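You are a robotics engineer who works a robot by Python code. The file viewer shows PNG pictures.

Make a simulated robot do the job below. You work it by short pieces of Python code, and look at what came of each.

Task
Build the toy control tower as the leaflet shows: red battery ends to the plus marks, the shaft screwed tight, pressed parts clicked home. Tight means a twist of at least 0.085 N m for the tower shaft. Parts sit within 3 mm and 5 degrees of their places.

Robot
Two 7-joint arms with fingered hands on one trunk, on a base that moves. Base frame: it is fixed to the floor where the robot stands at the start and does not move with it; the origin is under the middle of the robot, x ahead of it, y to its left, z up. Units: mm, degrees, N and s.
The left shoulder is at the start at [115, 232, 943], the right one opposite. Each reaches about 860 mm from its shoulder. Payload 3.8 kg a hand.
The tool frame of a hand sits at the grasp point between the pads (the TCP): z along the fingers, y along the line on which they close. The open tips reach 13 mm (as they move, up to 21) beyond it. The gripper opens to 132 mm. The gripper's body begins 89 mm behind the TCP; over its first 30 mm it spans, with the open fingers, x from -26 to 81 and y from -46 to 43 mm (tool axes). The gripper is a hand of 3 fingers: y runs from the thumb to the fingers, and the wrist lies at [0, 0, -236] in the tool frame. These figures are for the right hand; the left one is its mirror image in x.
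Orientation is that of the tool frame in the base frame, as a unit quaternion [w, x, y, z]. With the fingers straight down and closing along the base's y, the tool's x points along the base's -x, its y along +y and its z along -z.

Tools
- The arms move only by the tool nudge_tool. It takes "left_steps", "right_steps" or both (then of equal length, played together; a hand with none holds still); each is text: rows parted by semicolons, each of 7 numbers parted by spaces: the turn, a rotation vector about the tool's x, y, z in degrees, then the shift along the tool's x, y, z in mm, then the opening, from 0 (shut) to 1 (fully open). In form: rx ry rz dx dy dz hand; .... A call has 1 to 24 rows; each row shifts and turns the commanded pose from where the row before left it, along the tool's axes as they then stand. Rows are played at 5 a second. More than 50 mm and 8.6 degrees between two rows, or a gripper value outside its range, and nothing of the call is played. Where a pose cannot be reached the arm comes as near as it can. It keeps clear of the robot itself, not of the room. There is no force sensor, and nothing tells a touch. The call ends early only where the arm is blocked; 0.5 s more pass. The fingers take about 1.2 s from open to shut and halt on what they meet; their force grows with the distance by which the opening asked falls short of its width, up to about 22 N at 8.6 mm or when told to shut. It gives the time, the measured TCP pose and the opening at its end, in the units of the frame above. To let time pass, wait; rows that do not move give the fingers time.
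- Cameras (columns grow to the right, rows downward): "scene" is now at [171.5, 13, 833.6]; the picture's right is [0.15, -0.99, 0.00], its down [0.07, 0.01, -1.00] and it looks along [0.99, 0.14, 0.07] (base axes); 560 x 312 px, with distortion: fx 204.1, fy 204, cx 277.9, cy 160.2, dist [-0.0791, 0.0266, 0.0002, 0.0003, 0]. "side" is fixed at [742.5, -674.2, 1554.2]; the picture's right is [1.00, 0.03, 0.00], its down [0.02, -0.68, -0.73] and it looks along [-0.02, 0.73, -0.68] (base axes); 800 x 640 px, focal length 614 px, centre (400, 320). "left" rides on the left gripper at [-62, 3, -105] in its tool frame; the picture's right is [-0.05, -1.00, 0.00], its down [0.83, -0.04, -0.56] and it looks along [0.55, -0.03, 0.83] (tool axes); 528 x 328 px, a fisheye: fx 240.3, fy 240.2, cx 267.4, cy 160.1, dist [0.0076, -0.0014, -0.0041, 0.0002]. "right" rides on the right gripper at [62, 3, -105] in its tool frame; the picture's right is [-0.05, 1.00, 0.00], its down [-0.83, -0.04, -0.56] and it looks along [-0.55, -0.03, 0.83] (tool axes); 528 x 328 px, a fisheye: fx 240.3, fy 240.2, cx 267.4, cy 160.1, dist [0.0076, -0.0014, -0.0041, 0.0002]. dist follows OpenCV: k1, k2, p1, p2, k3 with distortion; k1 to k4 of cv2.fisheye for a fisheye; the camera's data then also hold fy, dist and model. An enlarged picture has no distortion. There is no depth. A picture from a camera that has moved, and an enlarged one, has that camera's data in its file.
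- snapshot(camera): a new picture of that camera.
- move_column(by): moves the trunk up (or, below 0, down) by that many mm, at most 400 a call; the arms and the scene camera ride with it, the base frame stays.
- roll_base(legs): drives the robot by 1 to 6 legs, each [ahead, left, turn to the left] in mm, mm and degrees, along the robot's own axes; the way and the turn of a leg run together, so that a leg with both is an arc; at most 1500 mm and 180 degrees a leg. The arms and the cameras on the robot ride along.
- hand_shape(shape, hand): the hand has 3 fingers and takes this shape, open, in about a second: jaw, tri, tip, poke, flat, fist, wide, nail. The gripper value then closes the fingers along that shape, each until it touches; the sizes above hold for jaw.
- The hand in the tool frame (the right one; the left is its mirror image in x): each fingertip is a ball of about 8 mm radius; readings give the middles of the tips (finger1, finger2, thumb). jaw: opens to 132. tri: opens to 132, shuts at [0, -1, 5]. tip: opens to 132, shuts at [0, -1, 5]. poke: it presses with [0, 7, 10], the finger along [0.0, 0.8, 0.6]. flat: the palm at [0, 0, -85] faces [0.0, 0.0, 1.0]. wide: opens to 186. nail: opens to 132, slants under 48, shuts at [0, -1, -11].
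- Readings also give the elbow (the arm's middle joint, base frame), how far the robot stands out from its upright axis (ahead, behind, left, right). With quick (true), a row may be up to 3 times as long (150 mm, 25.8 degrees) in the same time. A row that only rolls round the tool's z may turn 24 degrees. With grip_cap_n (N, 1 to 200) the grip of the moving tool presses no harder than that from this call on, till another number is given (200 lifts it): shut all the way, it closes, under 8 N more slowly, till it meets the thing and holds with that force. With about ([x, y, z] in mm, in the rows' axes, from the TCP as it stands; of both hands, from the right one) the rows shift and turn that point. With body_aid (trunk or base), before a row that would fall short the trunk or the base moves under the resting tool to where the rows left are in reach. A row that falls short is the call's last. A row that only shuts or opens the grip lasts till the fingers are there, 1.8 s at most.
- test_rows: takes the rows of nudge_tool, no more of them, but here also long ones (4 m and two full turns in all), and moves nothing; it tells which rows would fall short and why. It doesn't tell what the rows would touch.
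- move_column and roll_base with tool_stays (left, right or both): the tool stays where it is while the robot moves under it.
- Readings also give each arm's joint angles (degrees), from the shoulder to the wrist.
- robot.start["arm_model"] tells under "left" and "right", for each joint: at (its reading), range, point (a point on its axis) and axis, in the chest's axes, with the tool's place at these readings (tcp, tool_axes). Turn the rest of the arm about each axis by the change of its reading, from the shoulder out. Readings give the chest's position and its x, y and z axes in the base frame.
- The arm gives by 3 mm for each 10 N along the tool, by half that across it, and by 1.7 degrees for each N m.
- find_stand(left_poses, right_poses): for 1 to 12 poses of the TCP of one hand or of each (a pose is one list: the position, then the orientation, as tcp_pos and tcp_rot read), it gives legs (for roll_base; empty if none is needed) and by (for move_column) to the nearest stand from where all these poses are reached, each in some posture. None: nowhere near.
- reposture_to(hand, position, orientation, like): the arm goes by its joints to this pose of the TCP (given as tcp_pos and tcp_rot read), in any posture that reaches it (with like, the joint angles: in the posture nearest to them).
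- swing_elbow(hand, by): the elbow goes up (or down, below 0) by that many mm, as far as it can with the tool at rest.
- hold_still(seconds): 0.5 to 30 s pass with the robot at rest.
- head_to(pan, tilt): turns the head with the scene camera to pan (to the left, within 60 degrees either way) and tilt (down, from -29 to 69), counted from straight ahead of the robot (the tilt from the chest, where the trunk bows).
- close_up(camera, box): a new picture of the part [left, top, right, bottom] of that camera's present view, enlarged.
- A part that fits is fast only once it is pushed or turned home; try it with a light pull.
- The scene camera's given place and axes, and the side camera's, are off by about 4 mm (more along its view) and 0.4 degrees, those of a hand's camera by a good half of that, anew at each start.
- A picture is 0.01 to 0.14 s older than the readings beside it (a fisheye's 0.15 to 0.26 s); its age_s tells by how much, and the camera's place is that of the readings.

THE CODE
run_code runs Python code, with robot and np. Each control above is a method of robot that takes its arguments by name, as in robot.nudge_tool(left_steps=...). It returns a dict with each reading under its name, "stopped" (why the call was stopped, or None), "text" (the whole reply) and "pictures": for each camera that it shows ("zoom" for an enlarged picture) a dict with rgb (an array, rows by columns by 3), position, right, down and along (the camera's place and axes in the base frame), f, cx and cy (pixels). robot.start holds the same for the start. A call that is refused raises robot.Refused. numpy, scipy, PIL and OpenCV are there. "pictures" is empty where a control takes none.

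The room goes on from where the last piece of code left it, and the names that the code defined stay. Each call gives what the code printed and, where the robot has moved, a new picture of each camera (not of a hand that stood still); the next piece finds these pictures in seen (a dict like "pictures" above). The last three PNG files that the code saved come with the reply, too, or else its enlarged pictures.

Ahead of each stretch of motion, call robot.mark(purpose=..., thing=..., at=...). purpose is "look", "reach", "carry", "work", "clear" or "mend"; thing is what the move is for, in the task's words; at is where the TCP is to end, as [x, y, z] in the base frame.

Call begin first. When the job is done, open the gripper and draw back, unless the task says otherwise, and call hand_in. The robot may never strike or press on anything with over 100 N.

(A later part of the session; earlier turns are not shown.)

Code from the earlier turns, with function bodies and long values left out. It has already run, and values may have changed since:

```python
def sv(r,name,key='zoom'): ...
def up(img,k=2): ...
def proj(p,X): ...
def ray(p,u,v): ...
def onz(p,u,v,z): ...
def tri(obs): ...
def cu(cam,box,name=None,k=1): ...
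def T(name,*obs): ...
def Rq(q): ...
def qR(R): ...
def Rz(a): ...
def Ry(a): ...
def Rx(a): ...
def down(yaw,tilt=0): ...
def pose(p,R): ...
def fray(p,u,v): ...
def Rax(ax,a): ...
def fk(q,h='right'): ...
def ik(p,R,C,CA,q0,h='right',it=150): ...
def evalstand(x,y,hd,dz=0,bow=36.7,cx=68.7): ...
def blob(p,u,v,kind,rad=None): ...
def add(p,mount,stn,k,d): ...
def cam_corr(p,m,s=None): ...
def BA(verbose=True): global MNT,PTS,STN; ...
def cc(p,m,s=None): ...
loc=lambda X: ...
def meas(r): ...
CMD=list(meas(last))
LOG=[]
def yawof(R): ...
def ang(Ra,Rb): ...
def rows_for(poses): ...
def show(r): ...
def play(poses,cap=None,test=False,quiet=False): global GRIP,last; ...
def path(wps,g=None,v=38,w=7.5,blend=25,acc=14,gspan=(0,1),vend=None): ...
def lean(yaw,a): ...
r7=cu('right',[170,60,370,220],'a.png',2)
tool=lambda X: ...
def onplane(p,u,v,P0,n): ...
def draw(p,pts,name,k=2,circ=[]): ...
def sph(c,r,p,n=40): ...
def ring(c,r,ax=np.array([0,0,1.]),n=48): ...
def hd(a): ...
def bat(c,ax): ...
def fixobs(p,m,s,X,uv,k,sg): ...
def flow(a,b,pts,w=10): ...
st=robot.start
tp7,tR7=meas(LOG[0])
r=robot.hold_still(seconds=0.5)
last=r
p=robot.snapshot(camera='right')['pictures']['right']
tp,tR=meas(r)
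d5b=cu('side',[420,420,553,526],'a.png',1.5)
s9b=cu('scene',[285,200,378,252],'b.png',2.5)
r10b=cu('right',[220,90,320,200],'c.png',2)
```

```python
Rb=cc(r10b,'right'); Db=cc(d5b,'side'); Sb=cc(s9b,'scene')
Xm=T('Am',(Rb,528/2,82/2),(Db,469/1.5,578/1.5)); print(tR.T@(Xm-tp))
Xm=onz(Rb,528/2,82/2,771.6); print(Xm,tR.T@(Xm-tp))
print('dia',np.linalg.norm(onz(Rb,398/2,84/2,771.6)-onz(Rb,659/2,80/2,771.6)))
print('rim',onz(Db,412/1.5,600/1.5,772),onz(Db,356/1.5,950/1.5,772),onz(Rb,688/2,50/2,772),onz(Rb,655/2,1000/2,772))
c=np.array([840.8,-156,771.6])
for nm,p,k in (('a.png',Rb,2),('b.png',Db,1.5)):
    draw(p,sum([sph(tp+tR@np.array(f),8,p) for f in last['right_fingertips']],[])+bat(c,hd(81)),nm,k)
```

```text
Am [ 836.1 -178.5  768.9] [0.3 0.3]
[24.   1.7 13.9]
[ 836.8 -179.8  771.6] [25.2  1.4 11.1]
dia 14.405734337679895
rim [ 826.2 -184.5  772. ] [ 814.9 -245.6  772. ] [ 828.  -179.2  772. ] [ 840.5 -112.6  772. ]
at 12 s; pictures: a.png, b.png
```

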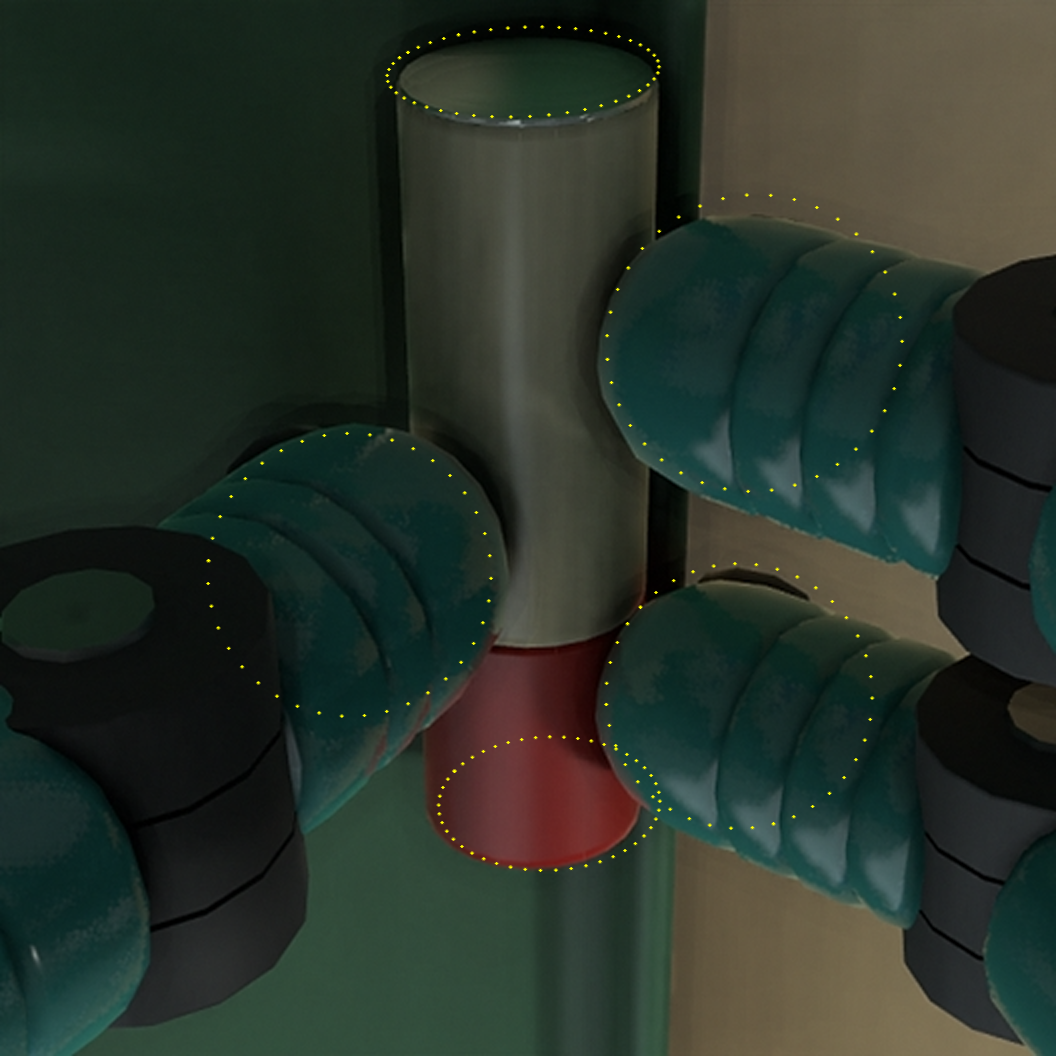

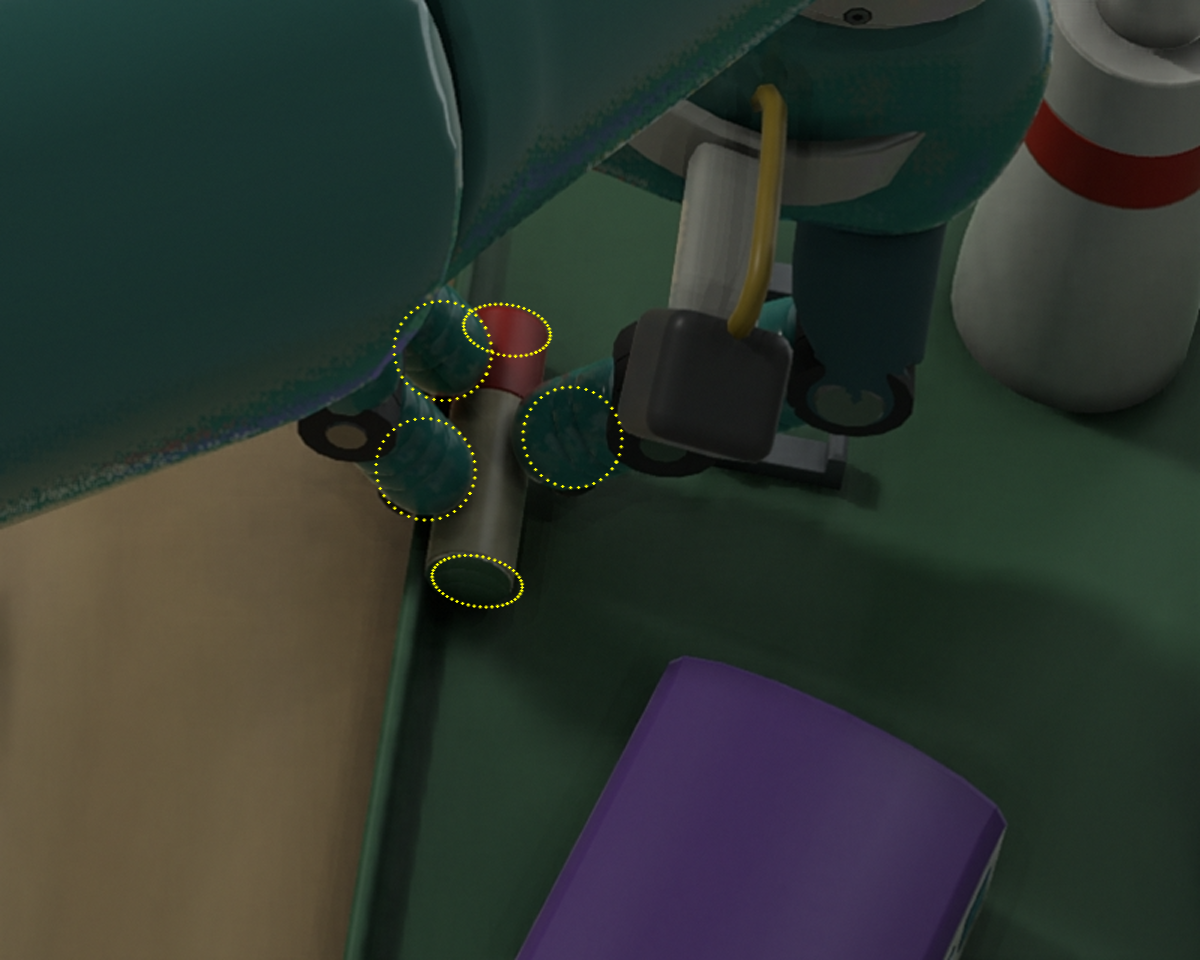

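```python
robot.mark(purpose='carry',thing='battery',at=[751.5,37,800])
p=CMD[0].copy(); R=CMD[1]
play([(p+[0,0,z],R,0.0) for z in (1,2.5,4,5)],cap=4)
d5b=cu('side',[420,420,553,526],'a.png',1.5)
s9b=cu('scene',[285,200,378,252],'b.png',2.5)
r10b=cu('right',[220,90,320,200],'c.png',2)
```

```text
t 13.4 stop None | tcp [ 844.4 -156.1  787.8] yaw 81.8 | err [ 0.7 -0.6  1.2] rot [0.0, -0.04, -0.16] | gap 3.7 [[12.1, 7.9, 4.3], [-12.0, 8.0, 3.8], [0.3, -7.1, 3.2]] | q [115.6, 94.8, -97.4, 97.5, -67.8, 79.2, 55.5]
at 13 s; pictures: scene, right, side, a.png, b.png, c.png
```

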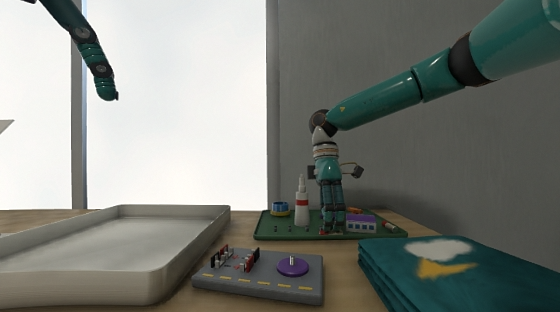

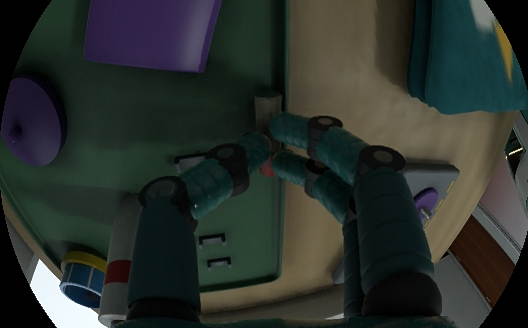

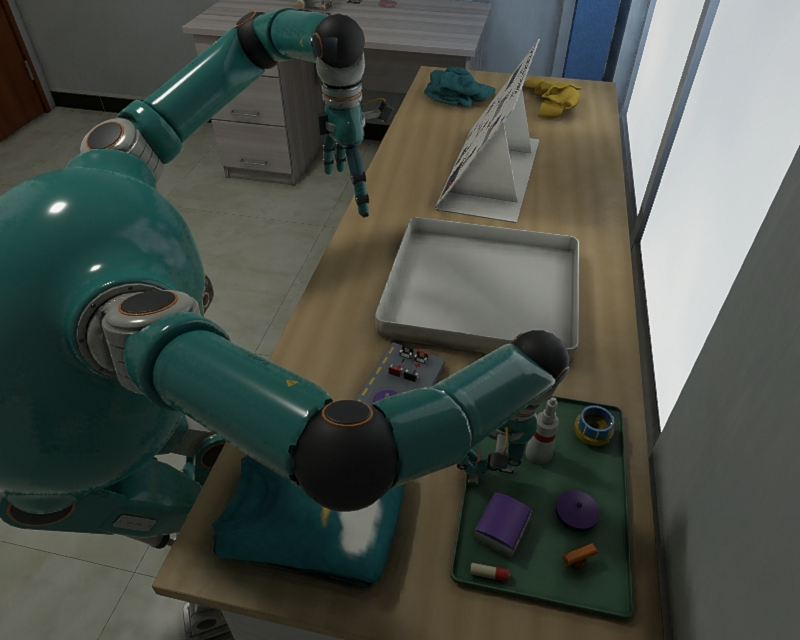

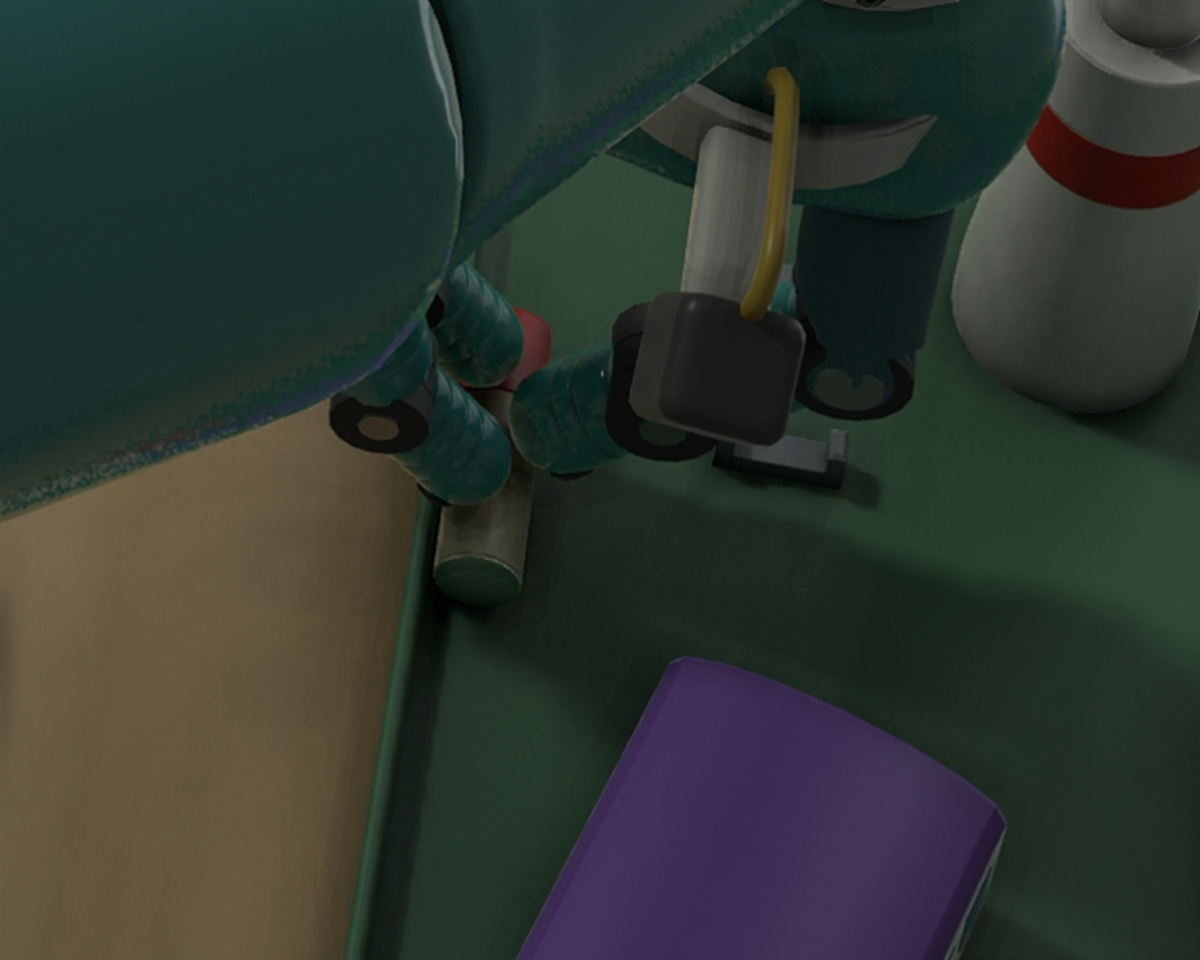

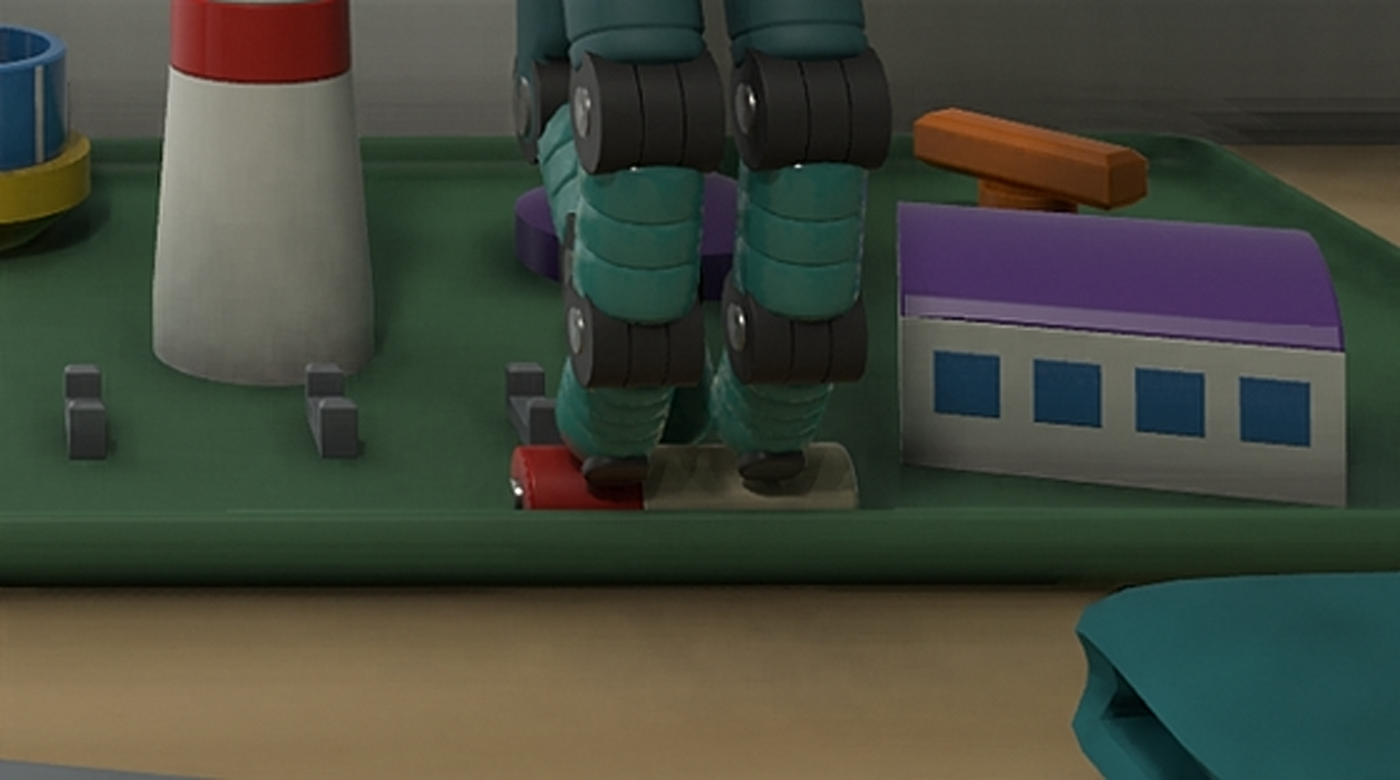

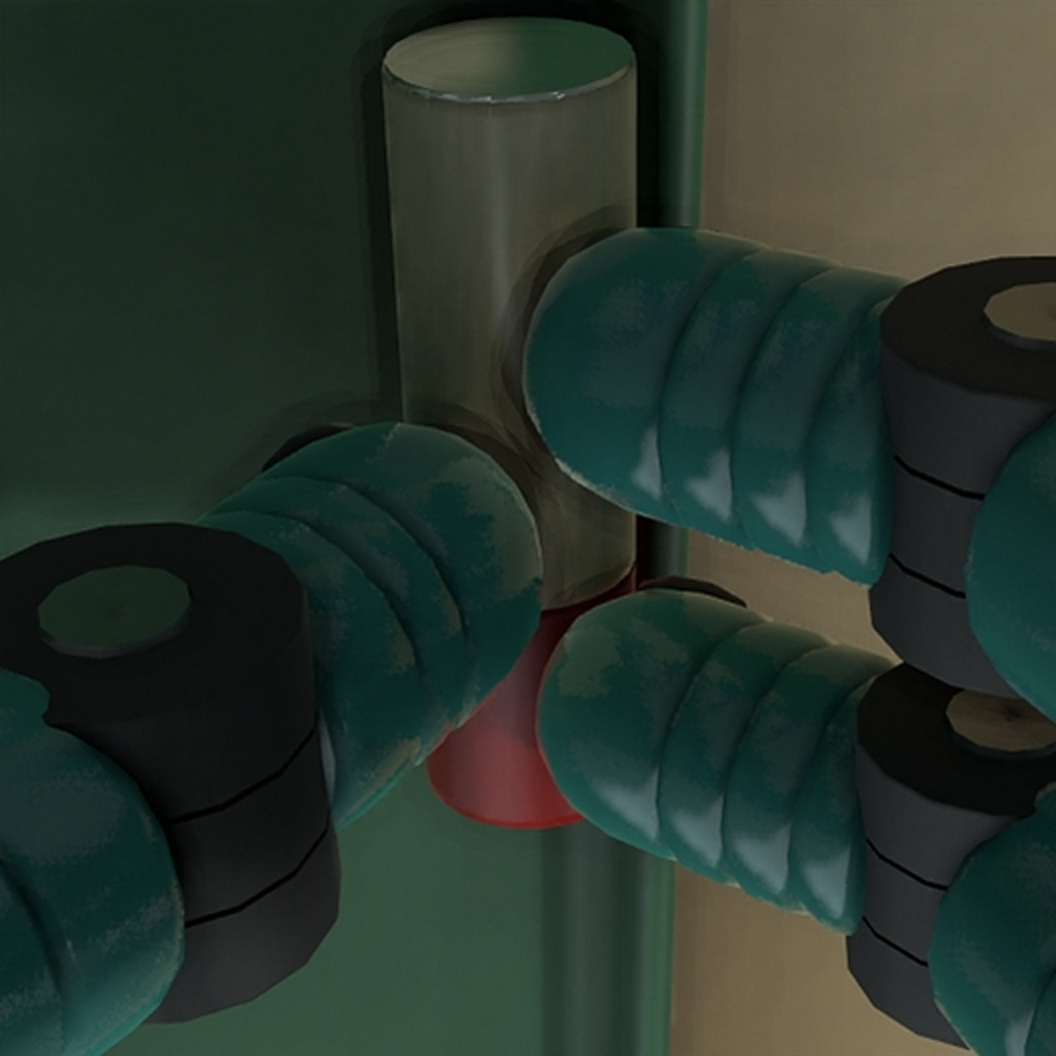

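```python
Rb=cc(r10b,'right'); Db=cc(d5b,'side'); tp,tR=meas(last)
print(onz(Rb,510/2,58/2,771.6),onz(Db,477/1.5,579/1.5,771.6))
bias=np.array([0.7,-0.4,0.5])
cB=np.array([841.4,-155.6,771.6])-bias
off=CMD[1].T@(cB-CMD[0]); print(off)
robot.mark(purpose='mend',thing='battery',at=list(cB+hd(-9)*18+[0,0,15]))
ps=[]
for s,dz,f in ((0.3,-1.0,0.1),(2.5,-1.3,0.35),(6.5,-1.3,0.6),(11,-1.3,0.8),(15,-1.3,0.95),(17.3,-1.3,1),(18,-1.3,1)):
    R=lean(82,-12.5*(1-f)); ps.append((cB+hd(-9)*s+[0,0,dz]-R@off,R,0.0))
play(ps,cap=4)
d5b=cu('side',[420,420,553,526],'a.png',1.5)
r10b=cu('right',[220,90,320,200],'c.png',2)
```

```text
[ 837.8 -181.6  771.6] [ 836.9 -180.1  771.6]
[ 0.1 -0.4 15.8]
t 15.1 stop None | tcp [ 858.7 -157.1  787.4] yaw 81.8 | err [0.6 0.7 1.8] rot [-0.06, 0.25, -0.19] | gap 2.7 [[12.1, 7.9, 4.3], [-12.0, 8.0, 3.8], [0.3, -7.1, 3.2]] | q [116.2, 98.4, -96.7, 106.6, -80.2, 72.9, 64.0]
at 15 s; pictures: scene, right, side, a.png, c.png
```

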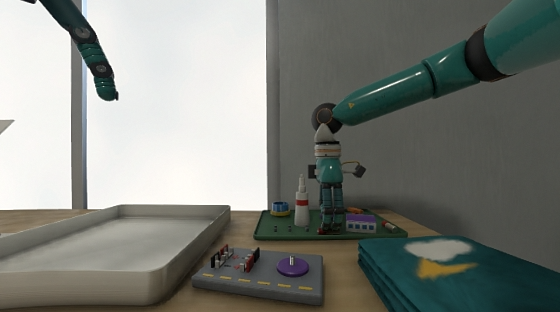

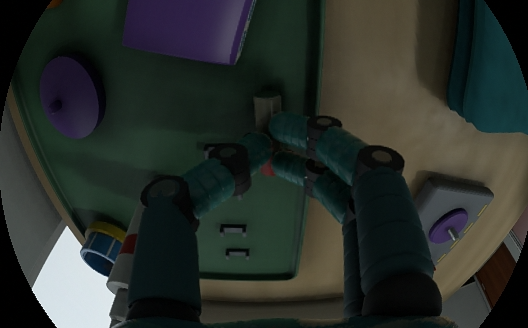

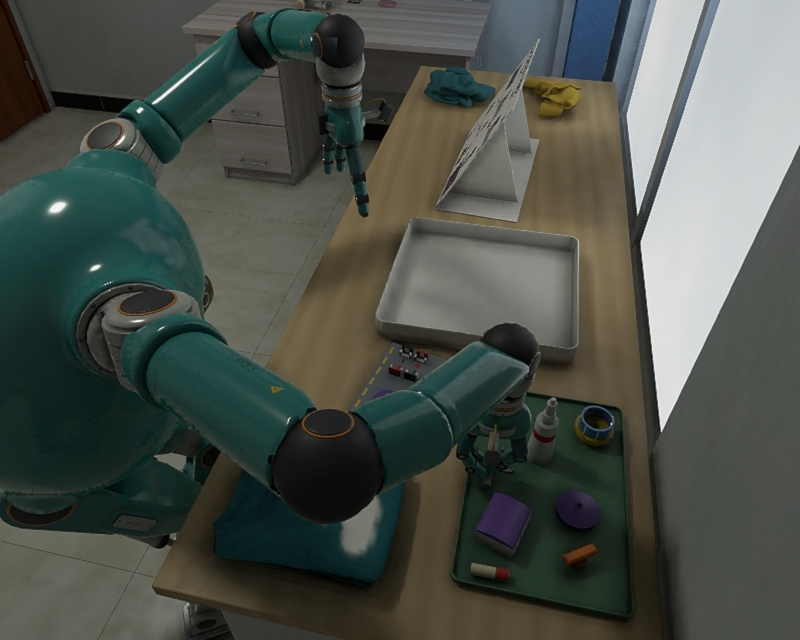

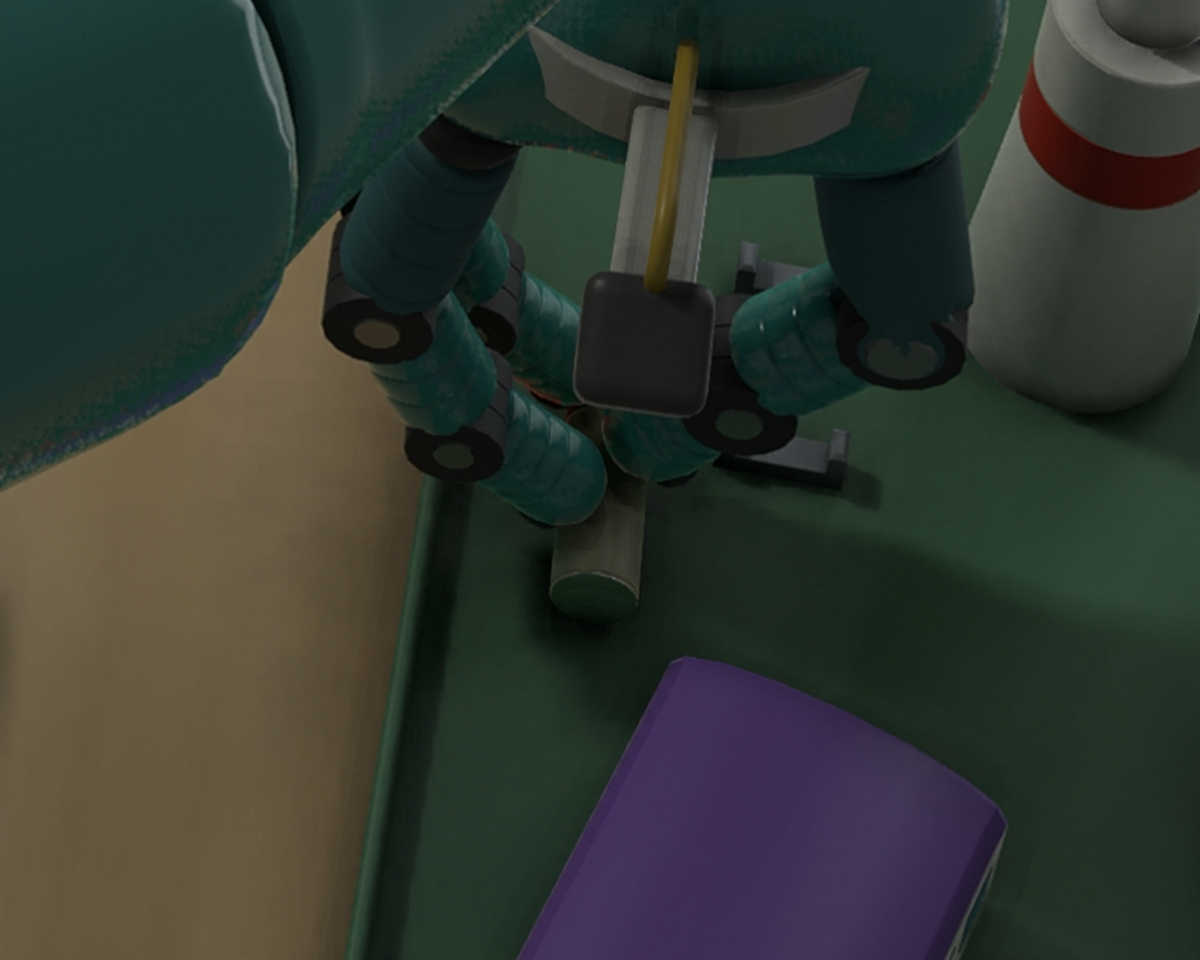

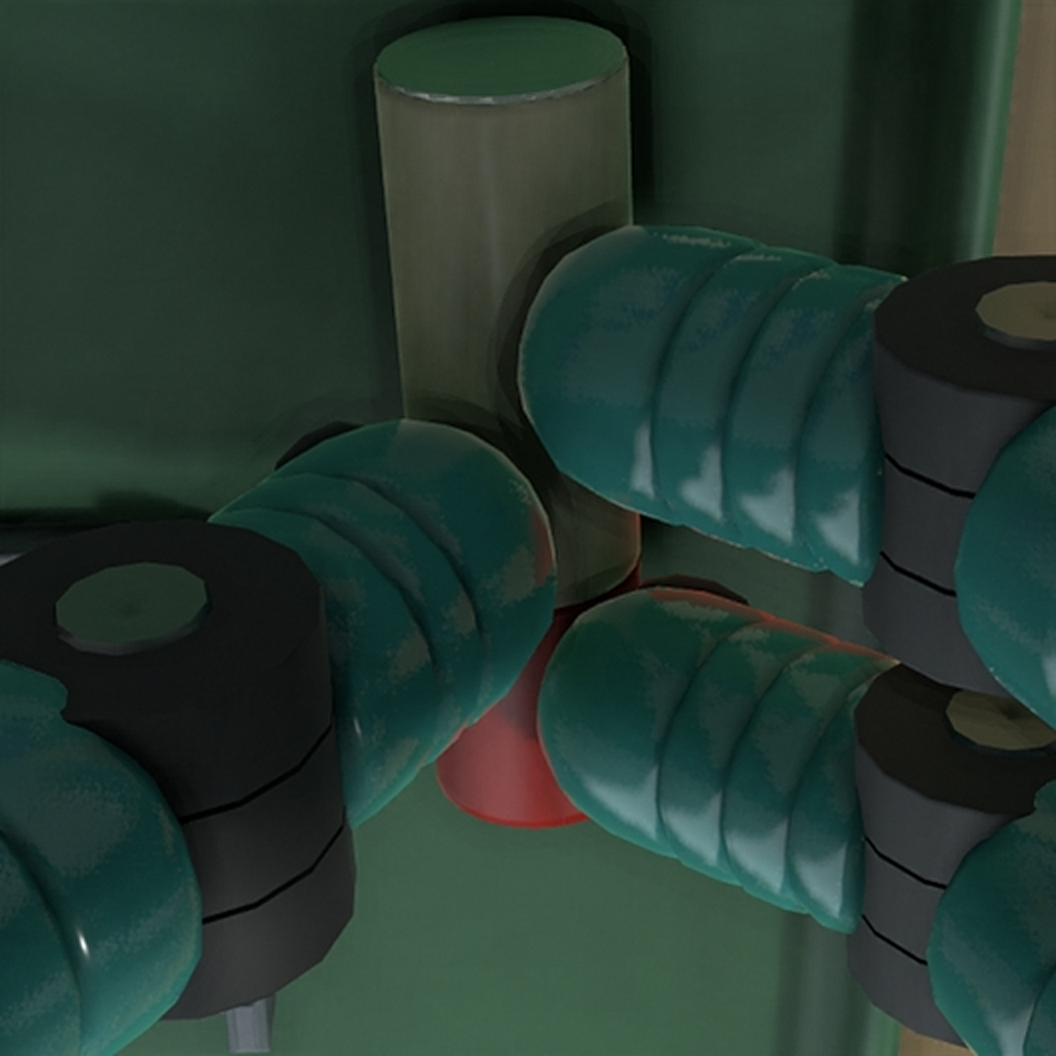

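```python
Rb=cc(r10b,'right'); Db=cc(d5b,'side'); tp,tR=meas(last)
e1=onz(Rb,502/2,58/2,771.6); e2=onz(Rb,519/2,778/2,771.6); print(e1,e2,onz(Db,594/1.5,596/1.5,771.6),tR.T@(e1-tp),tR.T@(e2-tp))
cA=(e1+e2)/2; print(cA,np.degrees(np.arctan2(*(e2-e1)[1::-1])), 'rest', (onz(Db,738/1.5,468/1.5,765)-cA)@hd(82))
bias=np.array([0.7,0.0,0.6])
R=down(82); tg=np.array([858.9,-157.6,0])-hd(82)*1.5; tg[2]=778.4; tg=tg-bias; p=CMD[0].copy()
robot.mark(purpose='reach',thing='battery',at=list(tg+bias))
ps=[(p+[0,0,0.8],R,0.10),(p+[0,0,0.8],R,0.165)]+[(p+(tg-p)*f,R,0.165) for f in (0.3,0.7,0.92,1)]
play(ps)
d5b=cu('side',[420,420,553,526],'a.png',1.5)
r10b=cu('right',[200,90,340,200],'c.png',2)
```

```text
[ 855.4 -182.8  771.6] [ 863.9 -134.5  771.6] [ 855.6 -182.6  771.6] [25.8 -0.4 15.8] [-23.2  -2.   15.8]
[ 859.6 -158.6  771.6] 80.0403116775285 rest 8.1276723966245
t 17.4 stop None | tcp [ 858.1 -161.4  778.9] yaw 81.8 | err [ 0.1 -2.3  1.1] rot [-0.06, 0.25, -0.19] | gap 22.1 [[11.7, 18.1, 5.3], [-11.7, 18.1, 5.1], [-0.4, -20.3, 4.6]] | q [115.2, 98.5, -96.9, 106.7, -80.6, 71.8, 63.9]
at 17 s; pictures: scene, right, side, a.png, c.png
```

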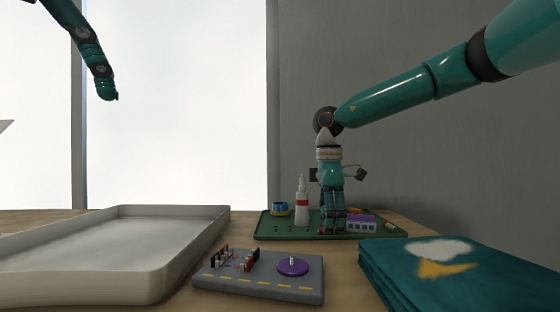

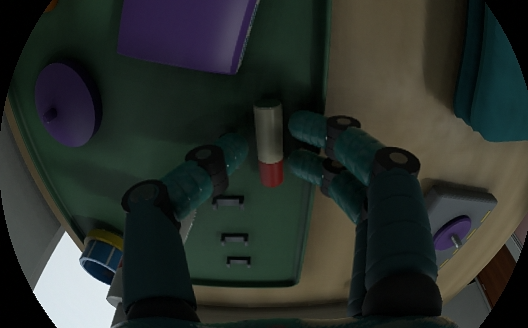

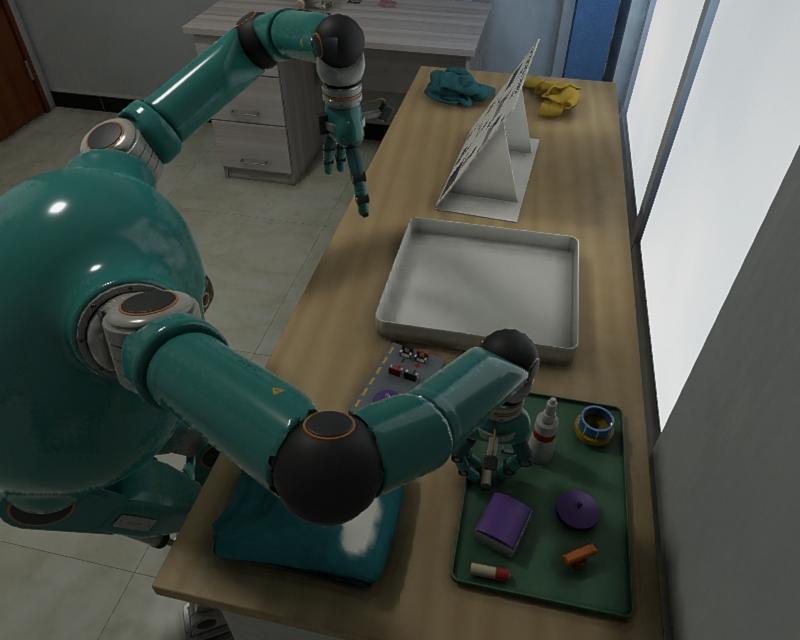

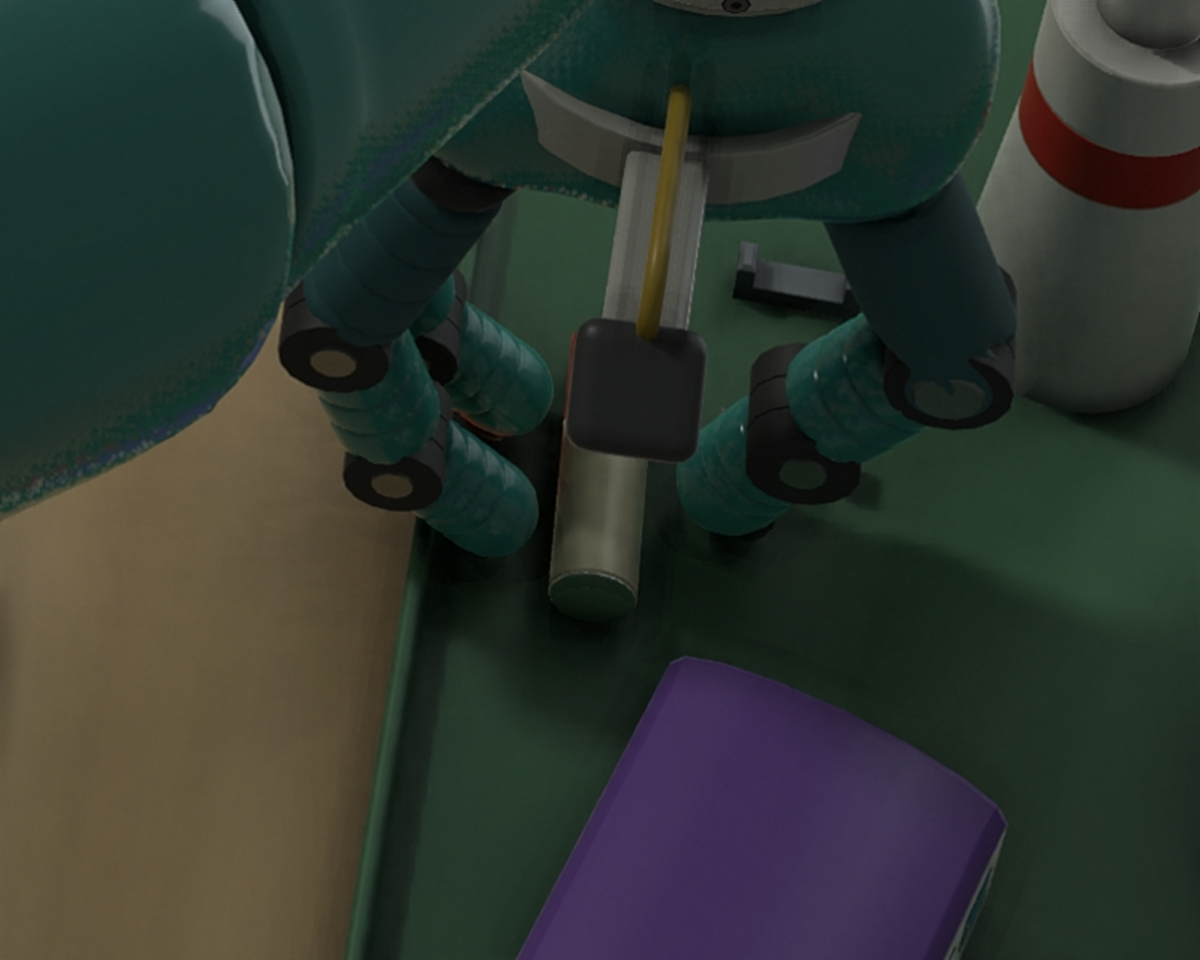

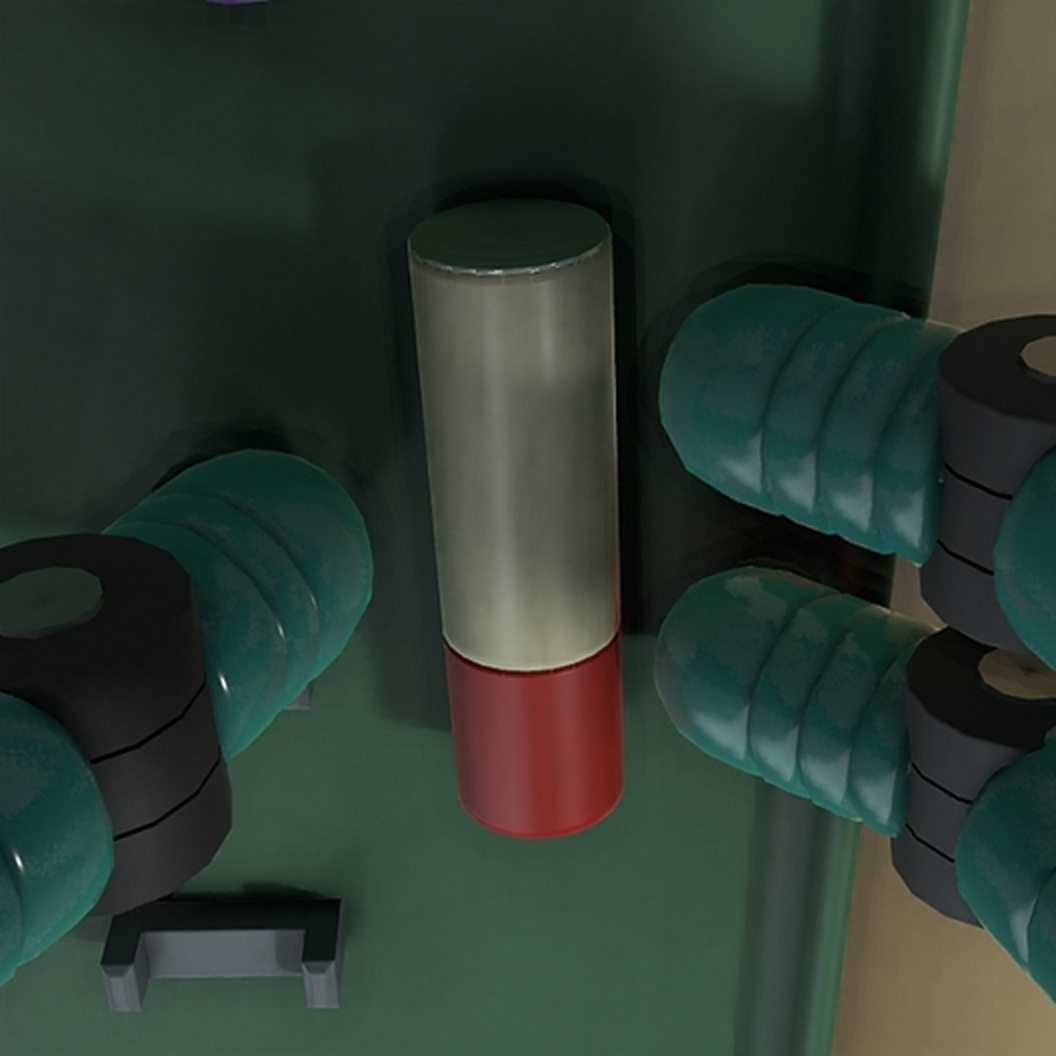

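```python
p=CMD[0]+[0,0,-0.4]; R=CMD[1]
play([(p,R,0.165),(p,R,0.0),(p,R,0.0),(p,R,0.0)],cap=8)
r10b=cu('right',[200,90,340,200],'c.png',2)
```

```text
t 19.1 stop None | tcp [ 858.1 -160.4  779. ] yaw 82.0 | err [ 0.1 -1.3  1.6] rot [-0.1, -0.24, -0.03] | gap 10.4 [[12.3, 11.1, 5.5], [-12.0, 11.8, 5.0], [0.2, -13.1, 3.9]] | q [115.1, 98.6, -96.9, 107.1, -81.2, 71.5, 64.4]
at 19 s; pictures: scene, right, side, c.png
```

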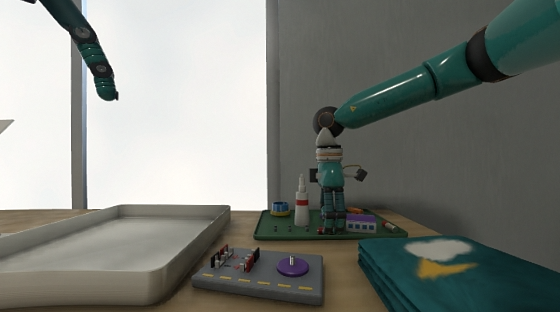

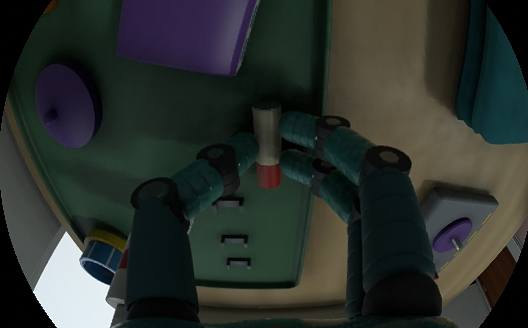

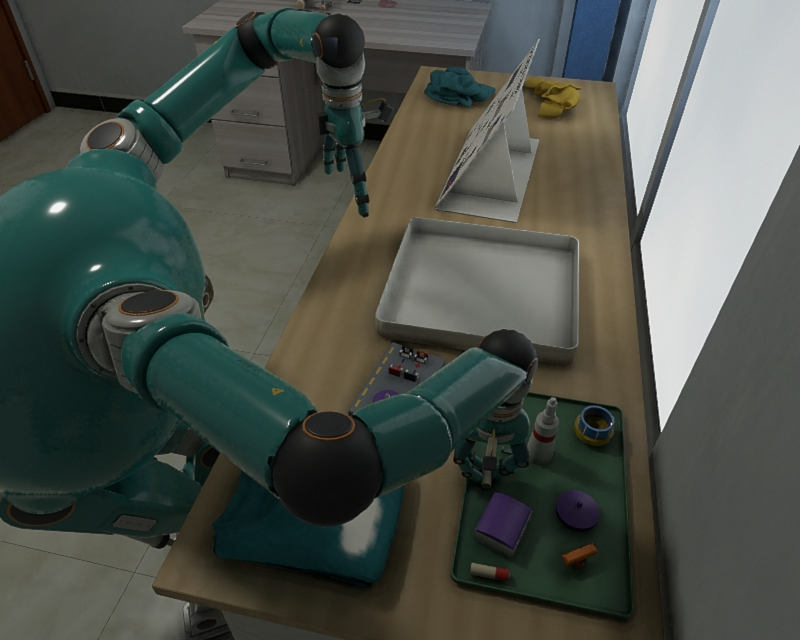

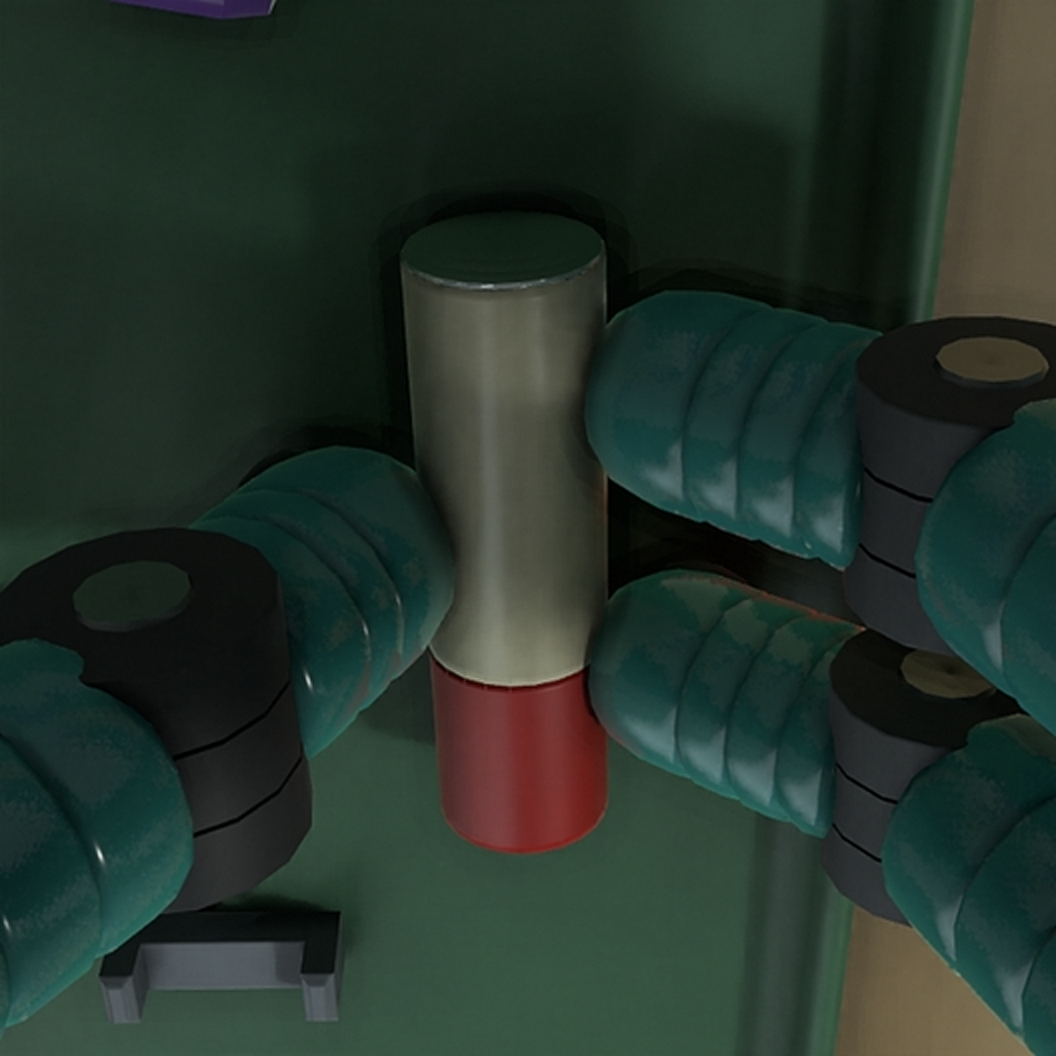

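```python
robot.mark(purpose='carry',thing='battery',at=[751.5,37,800])
p=CMD[0].copy(); R=CMD[1]
play([(p+[0,0,z],R,0.0) for z in (2,7,15,23,28)])
r11=cu('right',[200,90,340,200],'c.png',2)
s10=cu('scene',[285,195,378,247],'b.png',2.5)
d6=cu('side',[420,410,553,516],'a.png',1.5)
```

```text
t 20.6 stop None | tcp [ 857.  -159.7  806.5] yaw 82.0 | err [-1.  -0.6  1.1] rot [-0.1, -0.24, -0.03] | gap 0.0 [[12.5, 4.9, 4.4], [-11.3, 5.3, 4.7], [0.6, -7.0, 4.1]] | q [117.2, 99.8, -94.6, 107.3, -79.6, 75.8, 64.0]
at 21 s; pictures: scene, right, side, c.png, b.png, a.png
```

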